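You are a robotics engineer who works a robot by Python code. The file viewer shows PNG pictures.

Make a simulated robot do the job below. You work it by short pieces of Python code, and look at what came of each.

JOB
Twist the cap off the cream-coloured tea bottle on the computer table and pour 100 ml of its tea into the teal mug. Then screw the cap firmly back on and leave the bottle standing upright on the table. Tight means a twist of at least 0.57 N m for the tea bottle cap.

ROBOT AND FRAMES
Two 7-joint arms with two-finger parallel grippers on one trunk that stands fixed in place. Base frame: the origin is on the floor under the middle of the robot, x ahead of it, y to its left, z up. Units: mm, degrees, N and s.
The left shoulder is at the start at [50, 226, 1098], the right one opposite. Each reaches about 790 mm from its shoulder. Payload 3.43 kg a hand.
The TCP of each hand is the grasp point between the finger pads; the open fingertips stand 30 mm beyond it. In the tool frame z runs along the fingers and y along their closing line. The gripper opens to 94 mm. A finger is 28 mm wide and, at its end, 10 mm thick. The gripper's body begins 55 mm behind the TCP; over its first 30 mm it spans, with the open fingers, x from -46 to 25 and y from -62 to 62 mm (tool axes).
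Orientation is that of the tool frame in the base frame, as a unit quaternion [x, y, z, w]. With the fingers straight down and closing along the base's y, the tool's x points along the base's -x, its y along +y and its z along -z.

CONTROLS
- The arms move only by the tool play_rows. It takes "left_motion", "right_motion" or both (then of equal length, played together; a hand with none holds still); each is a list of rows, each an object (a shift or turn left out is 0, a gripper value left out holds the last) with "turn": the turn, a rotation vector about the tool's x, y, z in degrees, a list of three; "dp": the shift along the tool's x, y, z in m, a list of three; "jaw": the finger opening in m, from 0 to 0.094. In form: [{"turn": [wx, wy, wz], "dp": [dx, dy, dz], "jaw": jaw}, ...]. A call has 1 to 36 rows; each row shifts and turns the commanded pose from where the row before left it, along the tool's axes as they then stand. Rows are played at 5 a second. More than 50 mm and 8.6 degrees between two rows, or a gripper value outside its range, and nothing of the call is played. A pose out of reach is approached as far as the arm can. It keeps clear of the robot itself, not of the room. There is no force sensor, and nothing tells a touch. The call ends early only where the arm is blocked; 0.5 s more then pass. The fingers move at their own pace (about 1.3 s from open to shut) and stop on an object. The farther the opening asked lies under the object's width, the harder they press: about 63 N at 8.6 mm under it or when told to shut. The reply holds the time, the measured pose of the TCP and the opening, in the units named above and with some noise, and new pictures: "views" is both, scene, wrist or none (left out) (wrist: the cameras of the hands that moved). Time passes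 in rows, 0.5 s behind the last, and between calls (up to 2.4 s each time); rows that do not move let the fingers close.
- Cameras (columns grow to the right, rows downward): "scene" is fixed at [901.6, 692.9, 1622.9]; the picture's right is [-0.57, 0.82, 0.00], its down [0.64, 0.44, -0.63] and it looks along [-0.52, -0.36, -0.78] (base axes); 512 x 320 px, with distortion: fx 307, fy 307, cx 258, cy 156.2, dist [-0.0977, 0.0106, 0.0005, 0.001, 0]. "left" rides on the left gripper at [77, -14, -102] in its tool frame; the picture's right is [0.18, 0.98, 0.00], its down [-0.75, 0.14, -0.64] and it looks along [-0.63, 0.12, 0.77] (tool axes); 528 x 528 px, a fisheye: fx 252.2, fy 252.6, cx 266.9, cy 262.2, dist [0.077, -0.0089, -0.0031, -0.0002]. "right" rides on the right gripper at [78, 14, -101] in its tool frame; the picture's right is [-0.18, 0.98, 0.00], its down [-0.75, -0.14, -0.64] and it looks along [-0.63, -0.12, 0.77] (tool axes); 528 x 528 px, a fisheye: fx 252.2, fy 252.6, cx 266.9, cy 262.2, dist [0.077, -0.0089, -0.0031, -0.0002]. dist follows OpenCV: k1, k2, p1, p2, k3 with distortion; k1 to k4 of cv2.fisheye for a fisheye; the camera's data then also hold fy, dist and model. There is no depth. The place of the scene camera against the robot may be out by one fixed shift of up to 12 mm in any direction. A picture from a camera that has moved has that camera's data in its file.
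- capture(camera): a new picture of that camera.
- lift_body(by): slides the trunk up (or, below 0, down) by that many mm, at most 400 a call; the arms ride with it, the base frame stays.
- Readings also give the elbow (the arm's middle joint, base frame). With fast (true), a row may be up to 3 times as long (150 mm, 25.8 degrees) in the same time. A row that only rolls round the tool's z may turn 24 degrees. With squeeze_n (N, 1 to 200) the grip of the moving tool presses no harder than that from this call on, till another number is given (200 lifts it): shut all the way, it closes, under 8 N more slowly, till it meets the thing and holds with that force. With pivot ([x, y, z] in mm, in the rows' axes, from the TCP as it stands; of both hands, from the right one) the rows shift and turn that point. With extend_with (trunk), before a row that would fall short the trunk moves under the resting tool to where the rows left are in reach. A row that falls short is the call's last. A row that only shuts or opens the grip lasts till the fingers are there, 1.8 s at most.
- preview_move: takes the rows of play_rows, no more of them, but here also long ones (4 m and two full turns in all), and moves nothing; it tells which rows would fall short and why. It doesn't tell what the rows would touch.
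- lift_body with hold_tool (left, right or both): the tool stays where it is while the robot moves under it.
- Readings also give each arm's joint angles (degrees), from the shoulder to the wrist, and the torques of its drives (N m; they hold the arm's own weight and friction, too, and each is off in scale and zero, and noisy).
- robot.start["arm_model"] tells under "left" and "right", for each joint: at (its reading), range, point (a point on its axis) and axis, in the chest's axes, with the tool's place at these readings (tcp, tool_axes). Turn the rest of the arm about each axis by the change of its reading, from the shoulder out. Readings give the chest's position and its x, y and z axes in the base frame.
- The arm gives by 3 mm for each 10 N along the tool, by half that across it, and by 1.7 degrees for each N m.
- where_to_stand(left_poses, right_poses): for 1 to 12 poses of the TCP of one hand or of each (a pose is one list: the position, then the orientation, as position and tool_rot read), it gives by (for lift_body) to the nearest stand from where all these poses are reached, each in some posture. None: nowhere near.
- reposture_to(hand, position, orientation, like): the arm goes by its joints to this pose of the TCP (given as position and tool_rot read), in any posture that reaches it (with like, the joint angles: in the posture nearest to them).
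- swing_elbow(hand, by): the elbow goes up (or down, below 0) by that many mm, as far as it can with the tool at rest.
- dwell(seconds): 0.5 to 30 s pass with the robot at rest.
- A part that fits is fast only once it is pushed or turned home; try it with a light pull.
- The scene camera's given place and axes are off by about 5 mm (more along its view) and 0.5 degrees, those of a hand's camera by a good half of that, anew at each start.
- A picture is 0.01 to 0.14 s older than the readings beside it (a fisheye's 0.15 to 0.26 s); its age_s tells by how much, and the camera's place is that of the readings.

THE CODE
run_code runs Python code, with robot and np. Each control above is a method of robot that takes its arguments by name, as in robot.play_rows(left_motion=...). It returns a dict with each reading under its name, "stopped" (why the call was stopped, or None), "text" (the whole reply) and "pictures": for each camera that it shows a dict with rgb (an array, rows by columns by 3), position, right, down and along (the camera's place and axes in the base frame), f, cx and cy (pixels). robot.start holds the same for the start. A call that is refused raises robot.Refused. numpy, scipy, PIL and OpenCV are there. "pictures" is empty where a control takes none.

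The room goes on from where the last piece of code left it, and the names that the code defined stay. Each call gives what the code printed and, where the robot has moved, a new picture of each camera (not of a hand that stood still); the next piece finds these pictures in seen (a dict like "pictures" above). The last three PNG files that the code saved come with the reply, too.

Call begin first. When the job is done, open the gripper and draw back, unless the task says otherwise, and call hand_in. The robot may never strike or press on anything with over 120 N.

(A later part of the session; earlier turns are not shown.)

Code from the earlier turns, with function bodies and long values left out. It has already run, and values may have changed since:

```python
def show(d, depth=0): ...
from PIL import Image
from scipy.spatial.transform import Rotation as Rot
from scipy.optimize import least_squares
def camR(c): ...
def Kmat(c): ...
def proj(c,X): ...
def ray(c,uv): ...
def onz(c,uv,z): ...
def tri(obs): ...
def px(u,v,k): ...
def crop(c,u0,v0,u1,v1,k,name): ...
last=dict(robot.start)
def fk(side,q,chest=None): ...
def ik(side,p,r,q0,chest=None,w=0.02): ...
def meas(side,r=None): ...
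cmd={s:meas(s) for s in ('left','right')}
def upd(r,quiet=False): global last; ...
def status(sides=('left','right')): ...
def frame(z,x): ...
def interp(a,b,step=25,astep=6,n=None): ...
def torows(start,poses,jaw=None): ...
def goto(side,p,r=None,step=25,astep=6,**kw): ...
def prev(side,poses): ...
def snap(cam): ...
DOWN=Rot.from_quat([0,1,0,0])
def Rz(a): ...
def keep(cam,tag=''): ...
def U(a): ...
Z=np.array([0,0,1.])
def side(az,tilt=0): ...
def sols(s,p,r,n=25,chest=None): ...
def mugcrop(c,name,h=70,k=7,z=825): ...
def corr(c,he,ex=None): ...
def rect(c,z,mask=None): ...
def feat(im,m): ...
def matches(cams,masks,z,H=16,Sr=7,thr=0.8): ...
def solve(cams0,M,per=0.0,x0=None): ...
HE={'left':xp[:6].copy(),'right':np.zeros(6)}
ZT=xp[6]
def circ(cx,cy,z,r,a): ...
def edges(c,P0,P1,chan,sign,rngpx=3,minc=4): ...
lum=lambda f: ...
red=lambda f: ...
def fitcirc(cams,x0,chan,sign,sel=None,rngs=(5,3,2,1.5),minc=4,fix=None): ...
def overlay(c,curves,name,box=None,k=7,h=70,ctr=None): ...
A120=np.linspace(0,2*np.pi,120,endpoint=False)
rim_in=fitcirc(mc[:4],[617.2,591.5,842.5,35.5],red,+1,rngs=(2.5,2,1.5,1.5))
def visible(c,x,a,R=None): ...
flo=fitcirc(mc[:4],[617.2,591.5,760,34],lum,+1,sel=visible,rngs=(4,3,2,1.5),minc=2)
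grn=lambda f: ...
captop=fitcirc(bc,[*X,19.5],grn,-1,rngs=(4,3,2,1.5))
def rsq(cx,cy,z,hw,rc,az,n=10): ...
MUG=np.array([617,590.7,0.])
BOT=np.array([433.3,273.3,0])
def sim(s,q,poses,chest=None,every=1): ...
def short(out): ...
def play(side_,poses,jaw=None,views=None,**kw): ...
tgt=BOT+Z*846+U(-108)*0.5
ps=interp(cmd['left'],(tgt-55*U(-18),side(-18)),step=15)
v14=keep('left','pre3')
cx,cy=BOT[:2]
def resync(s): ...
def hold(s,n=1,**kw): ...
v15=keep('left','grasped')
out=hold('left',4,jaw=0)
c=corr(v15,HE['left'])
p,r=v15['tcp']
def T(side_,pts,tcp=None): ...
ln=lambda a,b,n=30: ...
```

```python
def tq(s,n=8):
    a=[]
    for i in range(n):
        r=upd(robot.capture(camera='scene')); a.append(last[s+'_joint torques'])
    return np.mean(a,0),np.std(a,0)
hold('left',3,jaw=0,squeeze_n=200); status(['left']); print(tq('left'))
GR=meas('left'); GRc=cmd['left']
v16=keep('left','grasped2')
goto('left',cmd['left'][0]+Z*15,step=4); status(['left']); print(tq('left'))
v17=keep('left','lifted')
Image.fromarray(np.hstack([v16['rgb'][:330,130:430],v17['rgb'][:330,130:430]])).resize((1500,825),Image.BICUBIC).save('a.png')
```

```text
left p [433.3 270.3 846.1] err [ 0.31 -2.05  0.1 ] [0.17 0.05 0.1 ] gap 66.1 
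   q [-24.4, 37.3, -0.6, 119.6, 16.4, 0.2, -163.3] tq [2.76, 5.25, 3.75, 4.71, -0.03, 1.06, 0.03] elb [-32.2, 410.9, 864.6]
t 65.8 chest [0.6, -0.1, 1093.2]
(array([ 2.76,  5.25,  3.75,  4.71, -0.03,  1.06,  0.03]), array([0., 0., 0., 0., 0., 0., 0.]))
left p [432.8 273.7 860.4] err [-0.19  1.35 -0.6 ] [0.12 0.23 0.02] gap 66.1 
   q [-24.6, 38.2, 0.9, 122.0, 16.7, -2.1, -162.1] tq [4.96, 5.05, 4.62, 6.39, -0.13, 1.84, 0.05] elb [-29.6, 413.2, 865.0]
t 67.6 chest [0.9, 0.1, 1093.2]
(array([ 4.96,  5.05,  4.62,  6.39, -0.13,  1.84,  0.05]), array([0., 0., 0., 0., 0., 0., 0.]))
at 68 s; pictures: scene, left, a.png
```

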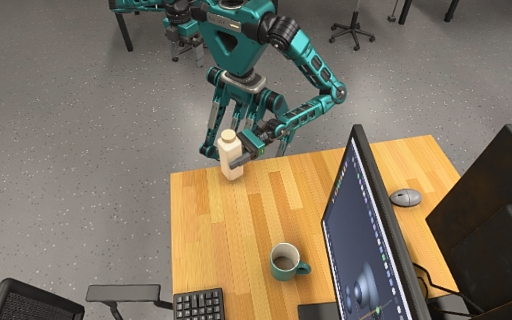

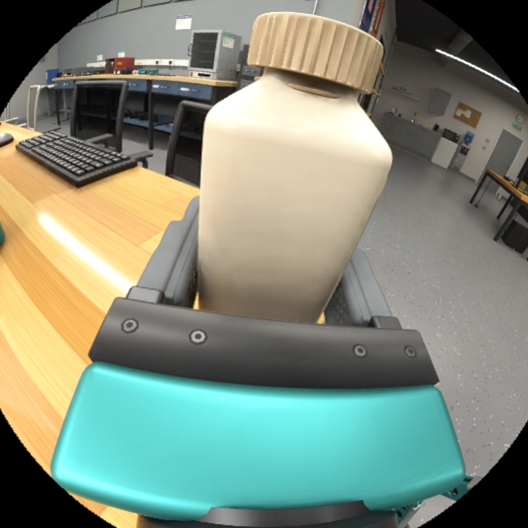

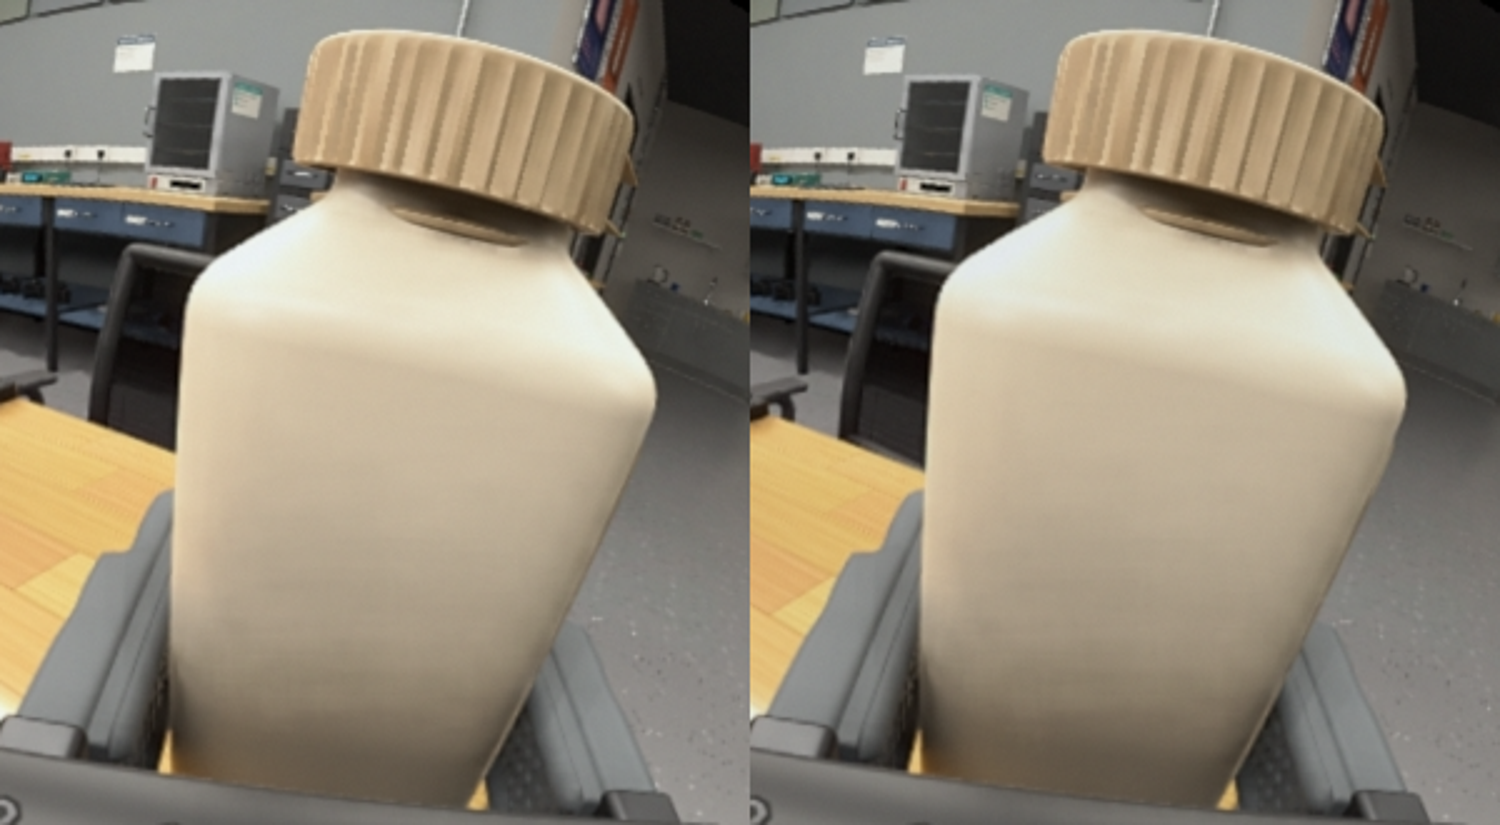

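```python
AZT,AZP=45,90; XL,RL=96.5,17.5; ZR=846.3
def pourR(t): return Rot.from_rotvec(np.cross(Z,U(AZP))*np.radians(t))*side(AZT)
def liptool(): ps=np.radians(AZP-AZT); return np.array([XL,-RL*np.sin(ps),RL*np.cos(ps)])
def bottle_pts():
    pts=[]
    for xx in np.arange(-95,66,2.): pts.append(rsq(0,0,0,31,9,0,6)[:,[2,1,0]]+[xx,0,0]); pts.append(circ(0,0,0,34,A120[::3])[:,[2,1,0]]+[xx,0,0])
    for xx in np.arange(66,81,1.):
        s=(xx-65)/15; pts.append(rsq(0,0,0,31*(1-s)+20*s,9*(1-s)+19.9*s,0,6)[:,[2,1,0]]+[xx,0,0])
    for xx in np.arange(81,100,2.): pts.append(circ(0,0,0,20,A120[::3])[:,[2,1,0]]+[xx,0,0])
    for sy in (-1,1):
        for zz in np.arange(-55,31,4.):
            for xx in (-14,0,14):
                for yy in (33,45): pts.append([[xx,sy*yy,zz]])
    return np.vstack(pts)
BP=bottle_pts()
def clear(pose):
    W=pose[1].apply(BP)+pose[0]; rr=np.hypot(W[:,0]-MUG[0],W[:,1]-MUG[1])
    d=np.hypot(np.maximum(rr-41,0),np.maximum(W[:,2]-ZR,0)); return d.min(),(W[:,2]-ZT).min()
def ppose(t,h,back=10):
    R=pourR(t); return (MUG-back*U(AZP)+Z*(ZR+h)-R.apply(liptool()),R)
HT={}
for t in range(0,101,10):
    h=15
    while clear(ppose(t,h))[0]<10 or clear(ppose(t,h))[1]<15: h+=1
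    HT[t]=h; print(t,h,ppose(t,h)[0],clear(ppose(t,h)))
path=interp(cmd['left'],(np.array([470,330,890.]),side(5)))
path+=interp(path[-1],(np.array([600,450,890.]),side(AZT)))
path+=interp(path[-1],ppose(40,HT[40]))
for t in range(50,101,10): path+=interp(path[-1],ppose(t,HT[t]))
sim('left',last['left_joint angles'],path,every=2); prev('left',path[:36]); print(len(path))
```

```text
0 202 [617.  563.2 951.8] (np.float64(10.5), np.float64(105.61667821965295))
10 203 [617.   546.71 957.3 ] (np.float64(10.501902508673538), np.float64(105.61858072832649))
20 181 [617.   531.25 942.61] (np.float64(10.32415297023804), np.float64(88.46944052053675))
30 124 [617.   517.29 895.48] (np.float64(10.891241977917275), np.float64(42.021866676150694))
40 105 [617.   505.27 888.63] (np.float64(10.41587558360115), np.float64(38.95522906621545))
50 69 [617.   495.53 866.68] (np.float64(10.458537553266925), np.float64(23.785400537179157))
60 56 [617.   488.38 869.21] (np.float64(10.527552880099545), np.float64(35.8794668694718))
70 46 [617.   484.03 875.74] (np.float64(10.150166390023399), np.float64(54.474957555797346))
80 39 [617.   482.63 885.78] (np.float64(10.52884187427318), np.float64(78.7030130816679))
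90 33 [617.  484.2 896.8] (np.float64(10.511169612116325), np.float64(93.29077641184847))
100 26 [617.   488.7  906.29] (np.float64(10.113532290196973), np.float64(101.14583477120698))
0 [ -23.   32.    4.  123.   14.   -7. -163.] e 0.0 elb [-31. 390. 850.]
2 [ -18.   21.    8.  124.    7.  -17. -165.] e 0.0 elb [-16. 337. 818.]
4 [ -10.   11.   11.  120.   -1.  -23. -167.] e 0.0 elb [ 21. 286. 796.]
6 [   0.    2.   15.  113.  -12.  -24. -168.] e 0.0 elb [ 72. 240. 790.]
8 [  12.   -7.   22.  103.  -25.  -22. -168.] e 0.0 elb [131. 194. 801.]
10 [  27.  -17.   37.   91.  -43.  -13. -167.] e 0.0 elb [200. 146. 840.]
12 [  35.  -16.   41.   85.  -58.  -17. -153.] e 0.1 elb [232. 153. 860.]
14 [  37.  -12.   39.   85.  -42.  -29. -158.] e 0.0 elb [242. 174. 862.]
16 [  41.   -9.   41.   84.  -33.  -39. -160.] e 0.0 elb [259. 191. 873.]
18 [  45.   -6.   45.   81.  -26.  -48. -160.] e 0.0 elb [277. 209. 890.]
20 [  47.   -6.   48.   79.  -23.  -52. -158.] e 0.0 elb [282. 207. 896.]
22 [  50.   -6.   51.   79.  -20.  -60. -156.] e 0.0 elb [293. 209. 909.]
24 [  54.   -5.   54.   78.  -18.  -68. -154.] e 0.0 elb [305. 216. 925.]
26 [  58.   -3.   57.   76.  -17.  -75. -151.] e 0.0 elb [316. 228. 943.]
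28 [  63.    0.   61.   72.  -15.  -81. -147.] e 0.0 elb [325. 245. 962.]
30 [  67.    4.   64.   67.  -14.  -87. -144.] e 0.0 elb [331. 266. 981.]
every row is in reach
31
at 68 s; pictures: scene
```

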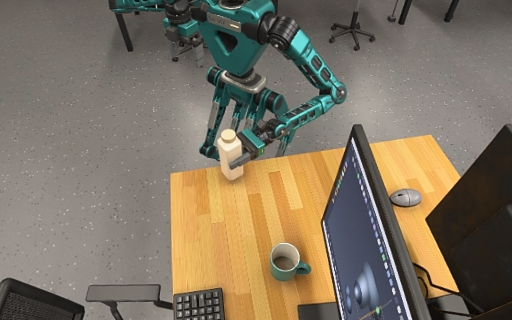

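```python
goto('left',[440,280,885],step=10)
goto('left',[490,350,890],side(10),step=15,astep=4); status(['left'])
upd(robot.swing_elbow(hand='left',by=150)); status(['left'])
```

```text
left p [490.3 352.2 888. ] err [ 0.3  2.2 -2. ] [0.15 0.09 0.06] gap 66.1 
   q [-10.0, 18.8, 7.3, 119.1, -14.0, -23.7, -147.4] tq [7.0, 4.48, 3.18, 7.34, -0.4, 1.66, 0.01] elb [18.9, 327.1, 806.6]
t 71.2 chest [0.9, 0.1, 1093.3]
left p [490.1 351.7 888.1] err [ 0.1  1.7 -1.9] [0.08 0.01 0.31] gap 66.1 
   q [5.4, 65.3, -35.9, 119.2, -45.1, -53.0, -76.2] tq [7.9, 7.98, 7.52, 3.89, -1.45, -0.45, -0.01] elb [79.1, 498.9, 955.8]
t 73.0 chest [0.3, 0.6, 1091.5]
at 73 s; pictures: scene, left
```

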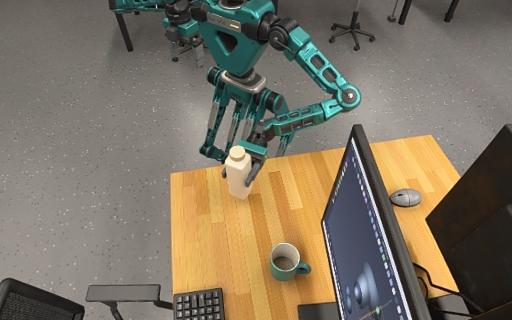

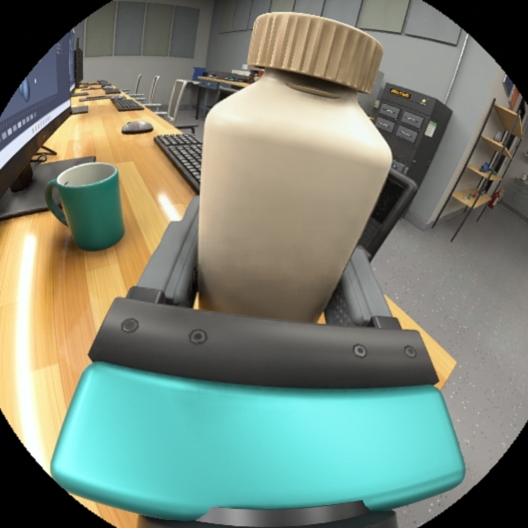

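```python
BACK=15
HT={}
for t in range(40,106,5):
    h=15
    while clear(ppose(t,h,BACK))[0]<9 or clear(ppose(t,h,BACK))[1]<20: h+=0.5
    HT[t]=h
print(HT)
def PP(t,dh=0):
    if t>=40: return ppose(t,np.interp(t,list(HT),list(HT.values()))+dh,BACK)
    p40=PP(40,dh)[0]; s=t/40; return (np.array([612,470,890.])*(1-s)+p40*s,pourR(t))
print([(t,np.round(clear(PP(t)))) for t in range(0,45,10)])
def tiltpath(a,b,step=3,dh=0):
    n=max(1,int(np.ceil(abs(b-a)/step))); return [PP(a+(b-a)*k/n,dh) for k in range(1,n+1)]
goto('left',*PP(0),step=15,astep=4); status(['left'])
play('left',tiltpath(0,45,dh=8)); status(['left']); d45=keep('left','dry45')
play('left',tiltpath(45,70,dh=8)); status(['left']); d70=keep('left','dry70')
Image.fromarray(np.hstack([d45['rgb'],d70['rgb']])).resize((1584,792),Image.BICUBIC).save('a.png')
crop(snap('scene'),200,130,360,300,6,'b.png')
```

```text
{40: 94.5, 45: 76.5, 50: 65.5, 55: 57.0, 60: 51.5, 65: 47.0, 70: 43.0, 75: 40.0, 80: 37.0, 85: 33.5, 90: 30.0, 95: 25.0, 100: 21.0, 105: 17.0}
[(0, array([40., 44.])), (10, array([31., 35.])), (20, array([23., 30.])), (30, array([16., 28.])), (40, array([ 9., 28.]))]
left p [611.2 469.6 887.1] err [-0.8 -0.4 -2.9] [ 0.3   0.12 -0.07] gap 66.1 
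   q [32.6, 40.3, -35.3, 79.6, -40.9, -63.5, -90.6] tq [14.1, 7.28, 5.96, 4.56, -1.64, -0.02, -0.01] elb [189.9, 415.6, 898.3]
t 75.9 chest [0.1, 0.7, 1091.5]
left p [616.6 494.4 872.4] err [-0.4  -0.69 -2.54] [-0.17  0.07  0.17] gap 66.1 
   q [34.1, 42.0, -19.3, 80.5, 4.0, -60.5, -94.9] tq [14.41, 7.63, 5.47, 5.14, -1.08, 0.99, 0.13] elb [196.4, 422.5, 913.2]
t 79.4 chest [0.2, 0.7, 1091.5]
left p [615.2 478.3 880.3] err [-1.8  -0.73 -0.44] [-0.12 -0.12  0.1 ] gap 66.1 
   q [35.9, 41.7, -11.4, 79.2, 26.7, -64.5, -96.2] tq [15.23, 8.27, 5.53, 4.97, -0.37, 1.51, 0.07] elb [199.4, 425.7, 916.5]
t 82.0 chest [0.2, 0.7, 1091.5]
at 83 s; pictures: scene, left, a.png, b.png
```

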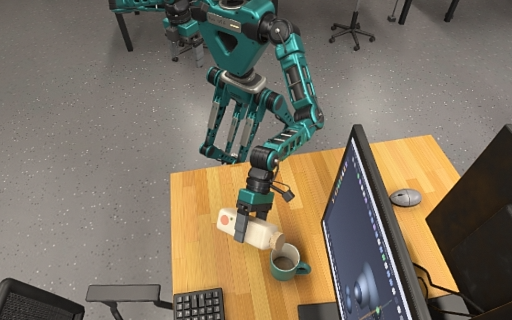

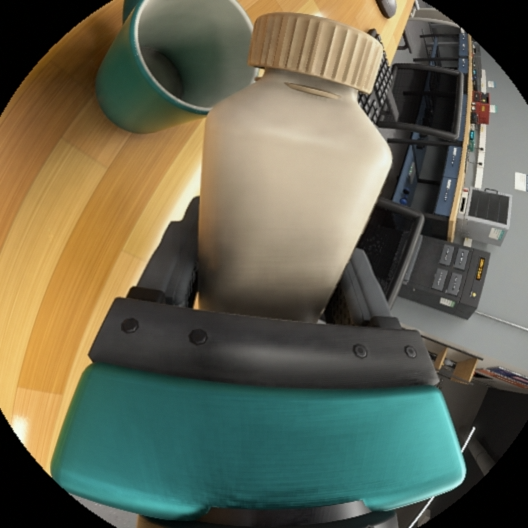

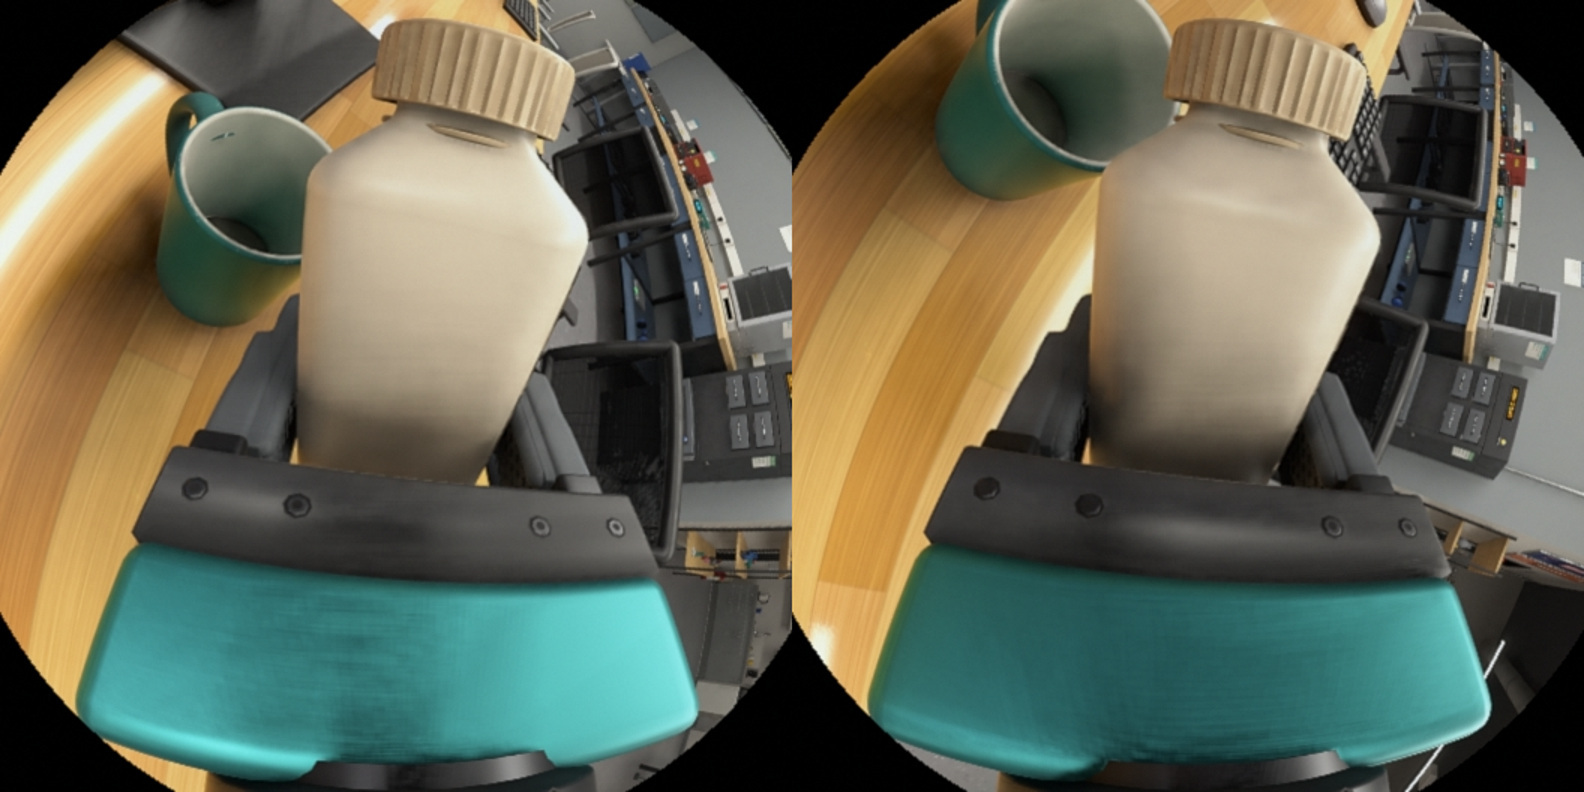

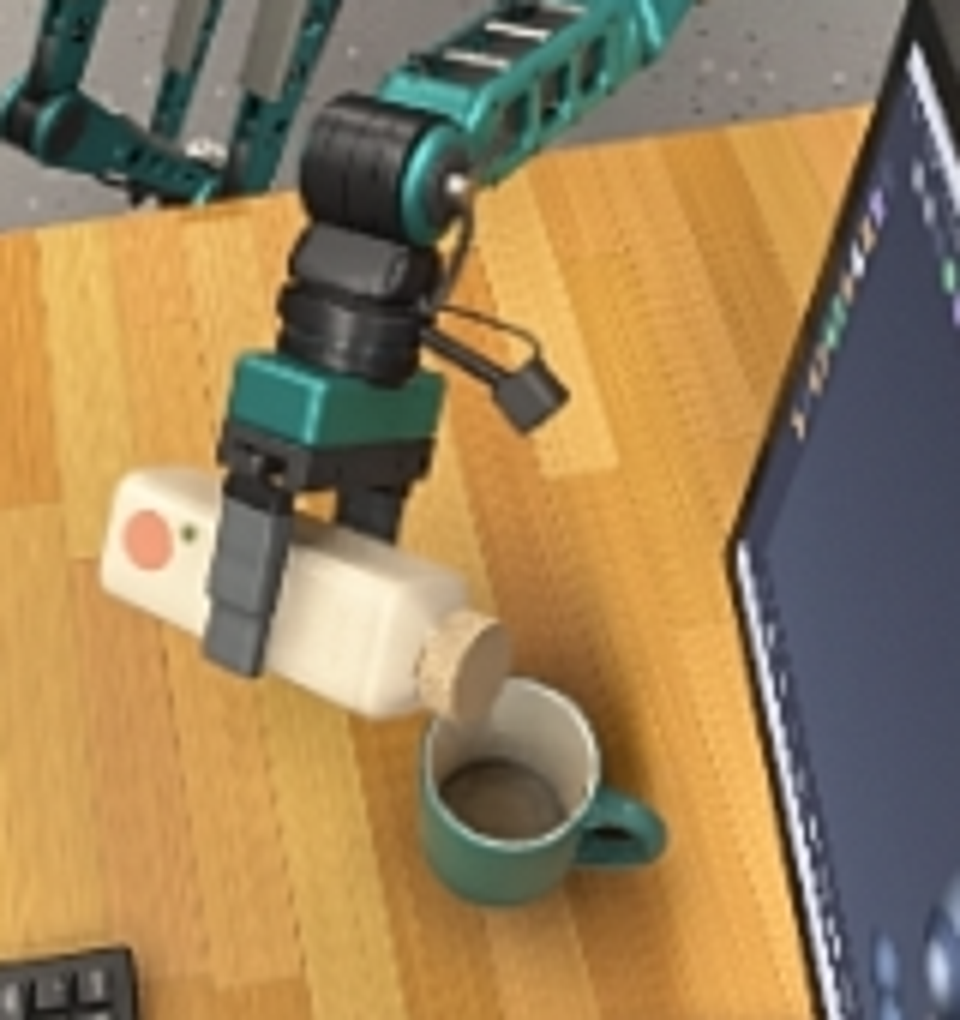

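```python
play('left',tiltpath(70,85,dh=8)); status(['left']); d85=keep('left','dry85'); sdry=snap('scene')
c=corr(d85,HE['left'])
overlay(c,[circ(*rim_in,A120),circ(*flo,A120),circ(617,590.7,785,34.6,A120)],'a.png',box=(60,0,400,200),k=4)
play('left',tiltpath(85,0,dh=8)); status(['left'])
ps=interp(cmd['left'],(np.array([490,340,890.]),side(5)),15,4)
ps+=interp(ps[-1],(np.array([420,80,880.]),side(-30)),15,4)
sim('left',last['left_joint angles'],ps,every=4); prev('left',ps[:36]); print(len(ps))
```

```text
left p [615.4 479.4 896.8] err [-1.6   1.36 -0.02] [0.31 0.14 0.1 ] gap 66.1 
   q [38.8, 41.7, -6.2, 75.3, 39.8, -68.5, -97.9] tq [14.67, 8.44, 5.34, 5.57, 0.0, 1.55, 0.09] elb [207.5, 426.3, 924.3]
t 83.9 chest [0.3, 0.6, 1091.5]
left p [610.7 470.4 888.6] err [-1.3  0.4 -1.4] [0.   0.   0.23] gap 66.1 
   q [33.7, 41.0, -37.1, 79.4, -39.7, -64.2, -89.7] tq [14.88, 6.6, 6.17, 4.14, -1.65, -0.09, 0.0] elb [194.9, 417.2, 904.3]
t 90.5 chest [0.3, 0.6, 1091.5]
0 [ 31.  44. -37.  85. -39. -63. -90.] e 0.0 elb [181. 427. 904.]
4 [ 21.  53. -37. 101. -38. -59. -86.] e 0.0 elb [134. 462. 918.]
8 [ 13.  62. -38. 113. -41. -53. -79.] e 0.0 elb [ 99. 489. 945.]
12 [  7.  67. -39. 121. -48. -48. -73.] e 0.0 elb [ 81. 502. 965.]
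16 [  7.  64. -42. 125. -50. -46. -77.] e 0.0 elb [ 84. 493. 949.]
20 [  9.  59. -46. 127. -52. -43. -81.] e 0.0 elb [ 90. 481. 929.]
24 [ 12.  54. -51. 128. -52. -39. -87.] e 0.0 elb [100. 464. 908.]
28 [ 15.  49. -57. 128. -50. -36. -93.] e 0.0 elb [116. 443. 888.]
29 [ 16.  47. -58. 128. -49. -35. -94.] e 0.0 elb [121. 437. 883.]
every row is in reach
30
at 91 s; pictures: scene, left, a.png
```

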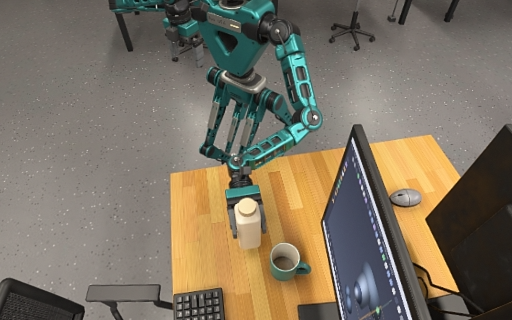

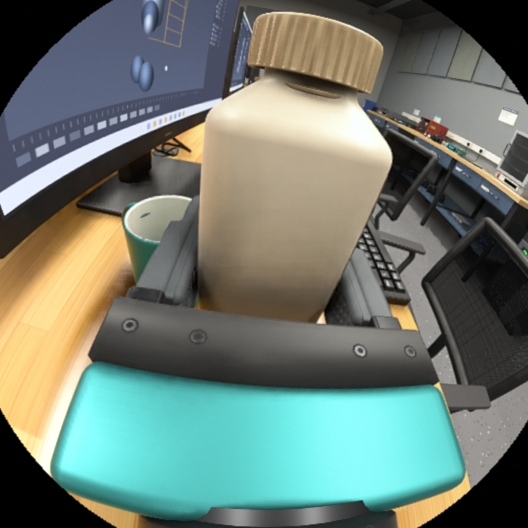

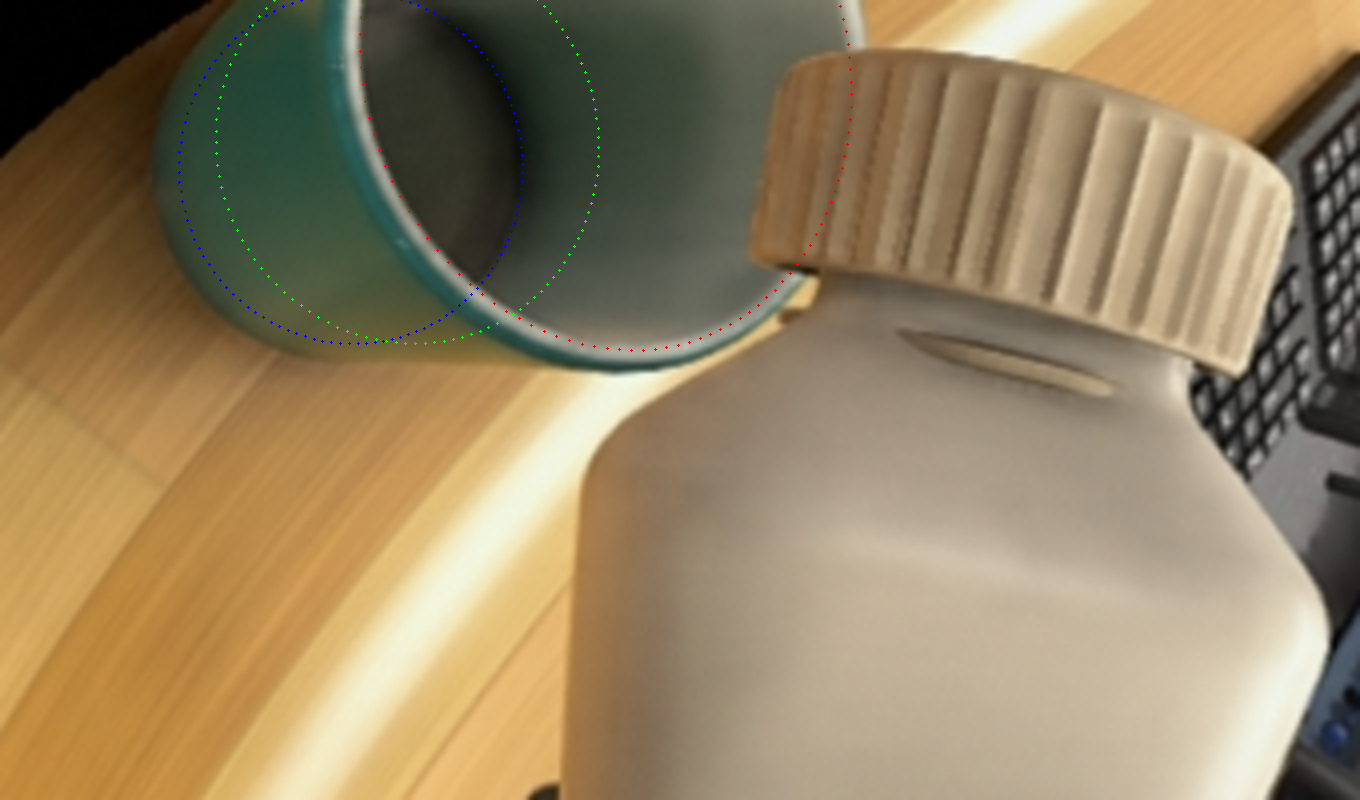

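```python
play('left',ps); ST=cmd['left']; status()
vL=keep('left','station'); vR=keep('right','station')
Image.fromarray(vR['rgb']).resize((1056,1056),Image.LANCZOS).save('a.png')
print(last['text'])
a=sols('right',[420,80,993],DOWN,n=12)
```

```text
left p [422.6  78.9 877.1] err [ 2.6 -1.1 -2.9] [-0.14  0.12  0.34] gap 66.1 
   q [14.7, 45.9, -56.7, 127.0, -49.2, -34.3, -95.2] tq [7.58, 2.9, 5.42, 5.97, -1.1, 0.18, 0.04] elb [116.1, 430.4, 880.2]
right p [ 343.1   51.6 1115.4] err [ 0.3  0.1 -0.1] [0. 0. 0.] gap 93.9 
   q [112.8, 4.3, -74.6, 88.7, -66.7, 106.3, -89.1] tq [10.26, 2.04, 5.49, -2.64, -0.02, -0.18, 0.14] elb [329.7, -227.5, 1215.3]
t 96.9 chest [0.2, 0.4, 1091.5]
taken
[  86.   -4.  -67.   79. -100.  112. -100.] elb [ 352. -186. 1076.]
[  86.   -4.  -67.   79.   80. -112.   80.] elb [ 352. -186. 1076.]
[  86.   -4.  -67.   79.   80. -112.   80.] elb [ 352. -186. 1076.]
[ 105.   -0.  -91.   79.  -75.   92. -101.] elb [ 344. -204. 1169.]
[ 117.   -2. -106.   79.  -60.   80. -106.] elb [ 323. -195. 1224.]
[ 129.   -7. -122.   79.  139.  -70.   65.] elb [ 289. -169. 1271.]
[ 135.  -12. -130.   79.  -30.   65. -122.] elb [ 268. -149. 1290.]
[ 142.  -18. -140.   79.  -14.   62. -131.] elb [ 239. -118. 1305.]
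at 98 s; pictures: scene, left, a.png
```

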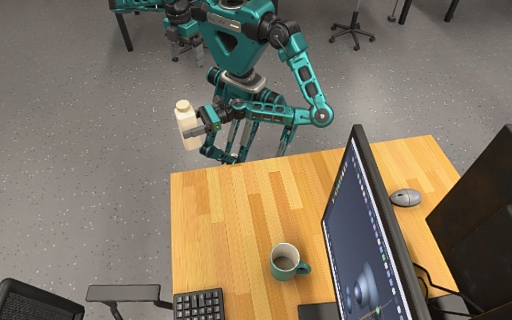

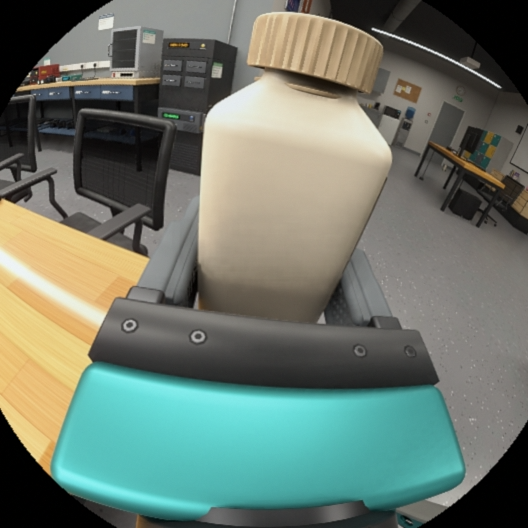

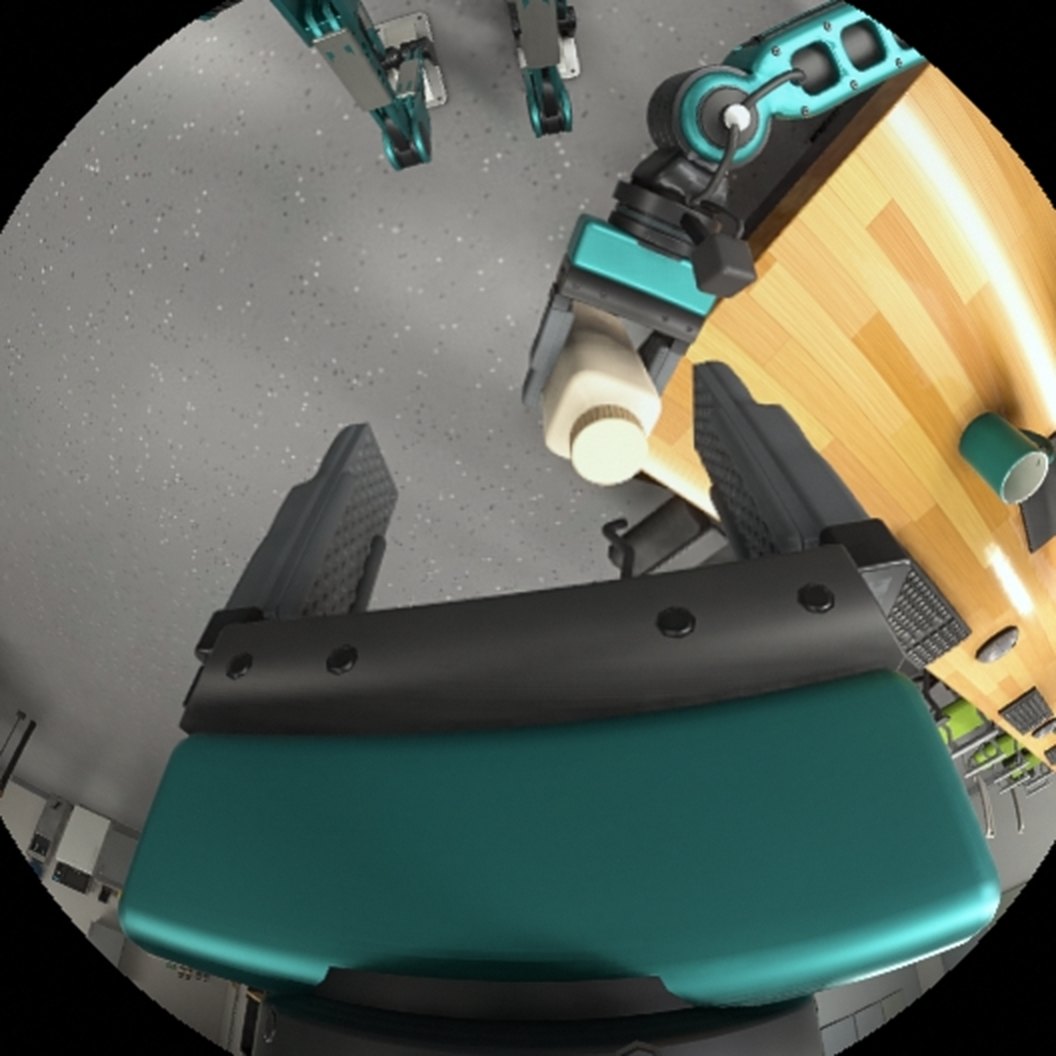

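```python
pl,rl=meas('left'); CAP=pl+rl.apply([98.5,0,0]); print(CAP)
goto('right',[CAP[0],CAP[1],1070],DOWN,step=20)
goto('right',[CAP[0],CAP[1],CAP[2]+45],DOWN,step=12); status(['right'])
yaw=0.; RV=[keep('right','y0')]
def spin(dyaw,dz=0,step=15,**kw):
    global yaw
    n=max(1,int(np.ceil(abs(dyaw)/step))); p,r=cmd['right']
    out=play('right',[(p+Z*dz*k/n,Rz(dyaw*k/n)*r) for k in range(1,n+1)],**kw); yaw+=dyaw; return out
for d in (-65,-65,-65,-60):
    spin(d); status(['right']); RV.append(keep('right','y%d'%yaw))
Image.fromarray(np.hstack([v['rgb'][120:340,160:380] for v in RV])).resize((1650,330),Image.BICUBIC).save('a.png')
status(['left'])
```

```text
[422.81  80.43 976.9 ]
right p [ 422.3   80.6 1022.8] err [-0.51  0.17  0.9 ] [0. 0. 0.] gap 93.9 
   q [106.9, -0.7, -89.8, 76.2, -73.6, 94.0, -102.4] tq [11.52, 2.13, 5.51, -1.82, -0.02, -0.22, 0.21] elb [338.4, -201.7, 1187.4]
t 100.8 chest [-0.9, 0.6, 1097.3]
right p [ 422.8   80.3 1021.3] err [-0.01 -0.13 -0.6 ] [ 0.09  0.35 -0.25] gap 93.9 
   q [111.0, -1.0, -95.3, 76.0, -68.1, 89.8, -38.9] tq [11.67, 2.54, 5.9, -2.3, 0.03, -0.17, 0.1] elb [333.8, -199.2, 1205.5]
t 102.7 chest [-0.8, 0.5, 1097.7]
right p [ 421.8   80.8 1022.7] err [-1.01  0.37  0.8 ] [ 0.11  0.3  -0.1 ] gap 93.9 
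   q [115.5, -1.4, -100.9, 76.2, -62.3, 85.6, 24.3] tq [11.7, 3.35, 5.4, -2.88, -0.05, -0.2, 0.09] elb [326.0, -198.0, 1226.2]
t 104.5 chest [-0.9, 0.4, 1097.7]
right p [ 421.7   80.6 1021. ] err [-1.11  0.17 -0.9 ] [ 0.01  0.11 -0.17] gap 93.9 
   q [122.7, -3.5, -110.3, 76.4, -52.2, 79.2, 85.3] tq [10.8, 2.95, 4.66, -4.17, -0.06, -0.05, 0.1] elb [309.4, -187.9, 1253.0]
t 106.5 chest [-0.8, 0.5, 1097.7]
right p [ 421.8   80.3 1021. ] err [-1.01 -0.13 -0.9 ] [ 0.14  0.18 -0.3 ] gap 93.9 
   q [129.1, -6.4, -119.0, 76.4, -42.0, 73.8, 140.3] tq [11.07, 4.39, 3.42, -4.83, -0.09, -0.07, 0.14] elb [289.3, -174.4, 1281.4]
t 108.3 chest [-0.8, 0.6, 1097.8]
left p [422.7  80.1 878.7] err [ 2.7  0.1 -1.3] [-0.14  0.12  0.34] gap 66.1 
   q [13.9, 45.7, -56.4, 126.1, -50.7, -33.6, -94.1] tq [7.8, 2.48, 5.26, 5.97, -1.08, 0.13, 0.04] elb [115.8, 431.2, 878.7]
t 108.8 chest [-0.8, 0.5, 1097.8]
at 109 s; pictures: scene, right, left, a.png
```

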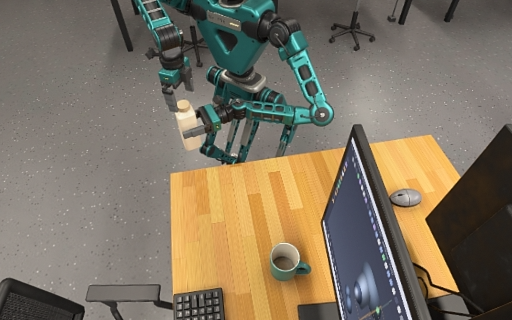

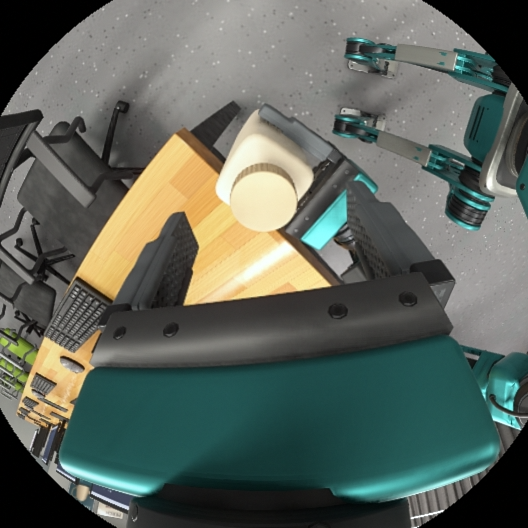

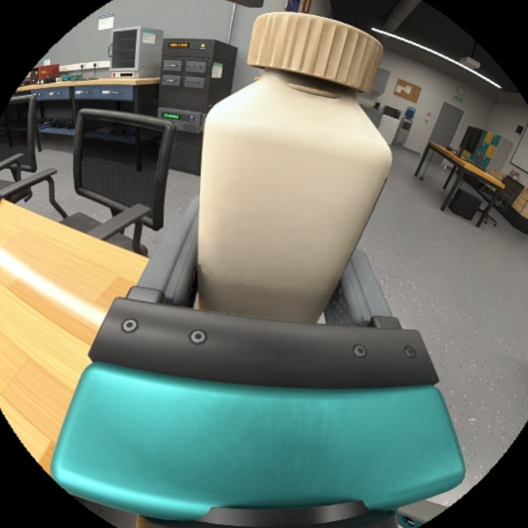

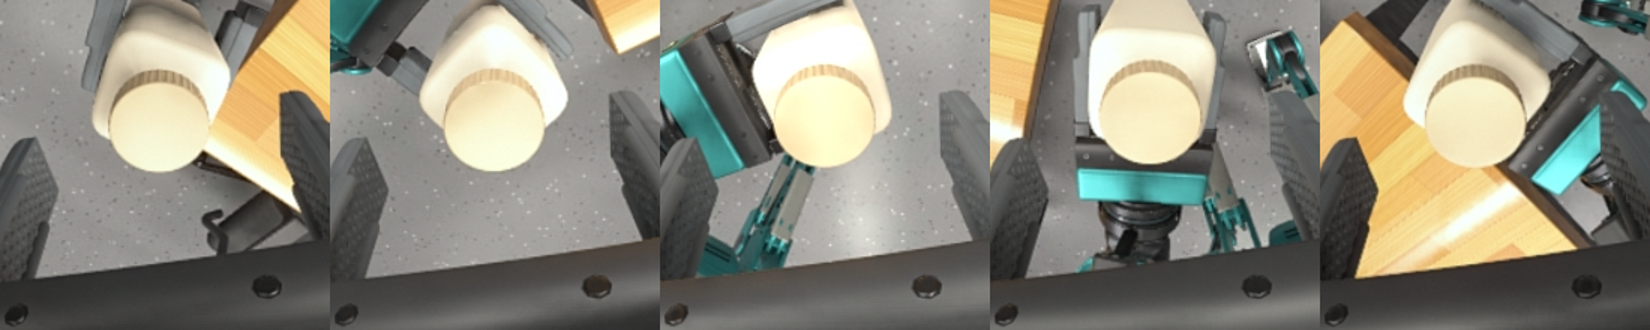

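```python
def capfit(c,x0,fix):
    a=A120
    x=np.array(x0,float)
    sat=lambda f: f[...,1]
    for rg in (7,4,2.5,1.5):
        e,n,ok,val=edges(c,circ(*x,a),circ(x[0],x[1],x[2],x[3]+1,a),sat,-1,rg,6)
        def f(y):
            r=((proj(c,circ(*y,a))-e)*n).sum(1)[ok]; return np.r_[r,[(y[k]-v)*1e3 for k,v in fix.items()]]
        s=least_squares(f,x,loss='cauchy',f_scale=0.5); x=s.x
    return x,ok.sum(),np.median(abs(s.fun))
res=[];ims=[]
for v in RV:
    u=np.array([266,203.]); X=onz(v,u,977)[0]
    x,n,m=capfit(v,[X[0],X[1],977,21.4],{2:977}); p,r=v['tcp']
    print(v['tag'],x,n,m.round(2),'in tool',r.inv().apply(x[:3]-p), 'cam in tool',r.inv().apply(v['position']-p)); res.append((x,r,p))
    ims.append(overlay(v,[circ(*x,A120)],None,k=4,h=45))
Image.fromarray(np.hstack(ims)).save('a.png')
A=np.vstack([np.c_[np.eye(2),r.as_matrix()[:2,:2]] for x,r,p in res]); b=np.concatenate([x[:2] for x,r,p in res])
sol=np.linalg.lstsq(A,b,rcond=None)[0]; print(sol,A@sol-b)
b2=np.concatenate([x[:2]-v['position'][:2]+r.apply([78,14,-101])[:2] for (x,r,p),v in zip(res,RV)])
sol2=np.linalg.lstsq(A,b2,rcond=None)[0]; print('relative to true axis',sol2,A@sol2-b2)
```

```text
y0 [417.51  80.16 977.    21.36] 109 0.15 in tool [ 4.99 -0.34 45.6 ] cam in tool [ 78.3  14.2 -99.5]
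y-65 [421.62  84.18 977.    21.49] 117 0.19 in tool [ 2.85  1.42 45.51] cam in tool [ 76.92  14.11 -99.97]
y-130 [428.06  82.81 977.    21.63] 118 0.12 in tool [ 5.42  3.7  45.58] cam in tool [  77.14   15.67 -100.88]
y-195 [428.19  77.04 977.    21.73] 104 0.11 in tool [ 7.11  1.93 43.88] cam in tool [  77.27   15.88 -103.15]
y-255 [424.33  74.7  977.    21.47] 116 0.11 in tool [ 6.24 -1.44 45.79] cam in tool [  77.62   14.27 -100.41]
[423.4   79.37   5.32   0.78] [ 0.57 -0.01  0.23  0.34 -0.64  0.14  0.15  0.2  -0.31 -0.68]
relative to true axis [ 1.64 -0.66  5.77 -0.  ] [ 0.57 -0.12 -0.18  0.34 -0.08  0.13 -0.16 -0.   -0.16 -0.34]
at 109 s; pictures: a.png
```

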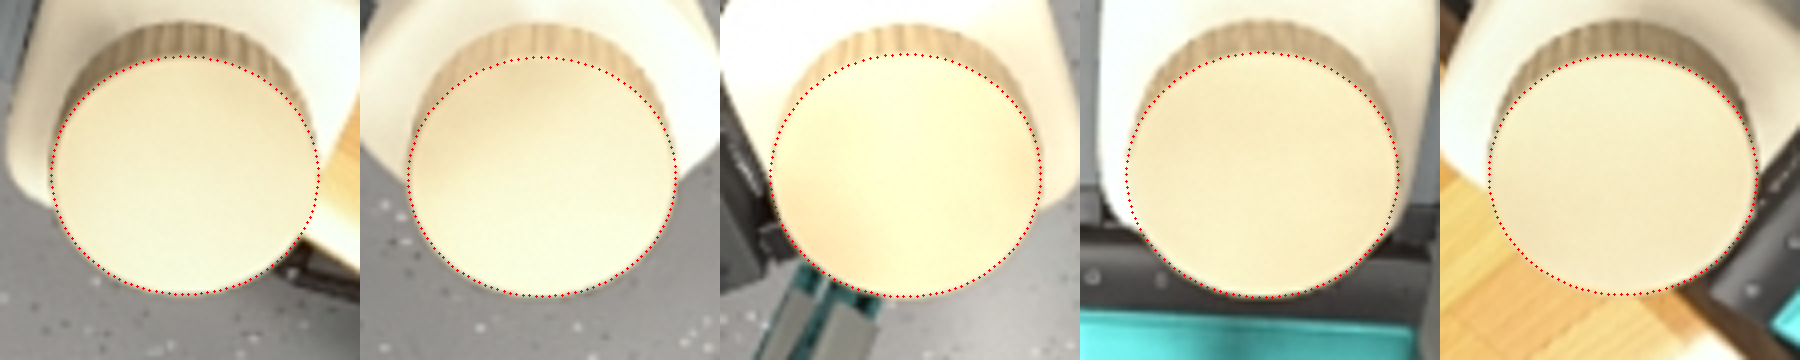

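```python
spin(-15)
p,r=cmd['right']; goto('right',p+[1.4,-0.7,-12],jaw=58,step=4)
goto('right',cmd['right'][0]-Z*17,step=4); status()
vL=keep('left','fingers'); vR=keep('right','fingers')
crop(vL,200,0,440,140,6,'a.png'); crop(vR,160,150,380,330,5,'b.png'); crop(snap('scene'),150,60,230,150,10,'c.png')
```

```text
left p [422.7  80.2 878.6] err [ 2.7  0.2 -1.4] [-0.08  0.02  0.08] gap 66.1 
   q [13.9, 45.7, -56.4, 126.1, -50.7, -33.6, -94.1] tq [7.86, 2.32, 5.18, 6.04, -1.06, 0.1, 0.03] elb [115.8, 431.2, 878.7]
right p [424.2  80.1 992.7] err [-0.01  0.37 -0.2 ] [0.08 0.24 0.16] gap 57.9 
   q [128.5, -8.0, -123.1, 77.9, -40.5, 68.9, 153.9] tq [10.4, 4.1, 3.79, -4.63, 0.03, -0.08, 0.09] elb [289.6, -166.8, 1276.5]
t 111.9 chest [-0.8, 0.6, 1097.8]
at 113 s; pictures: scene, right, a.png, b.png, c.png
```

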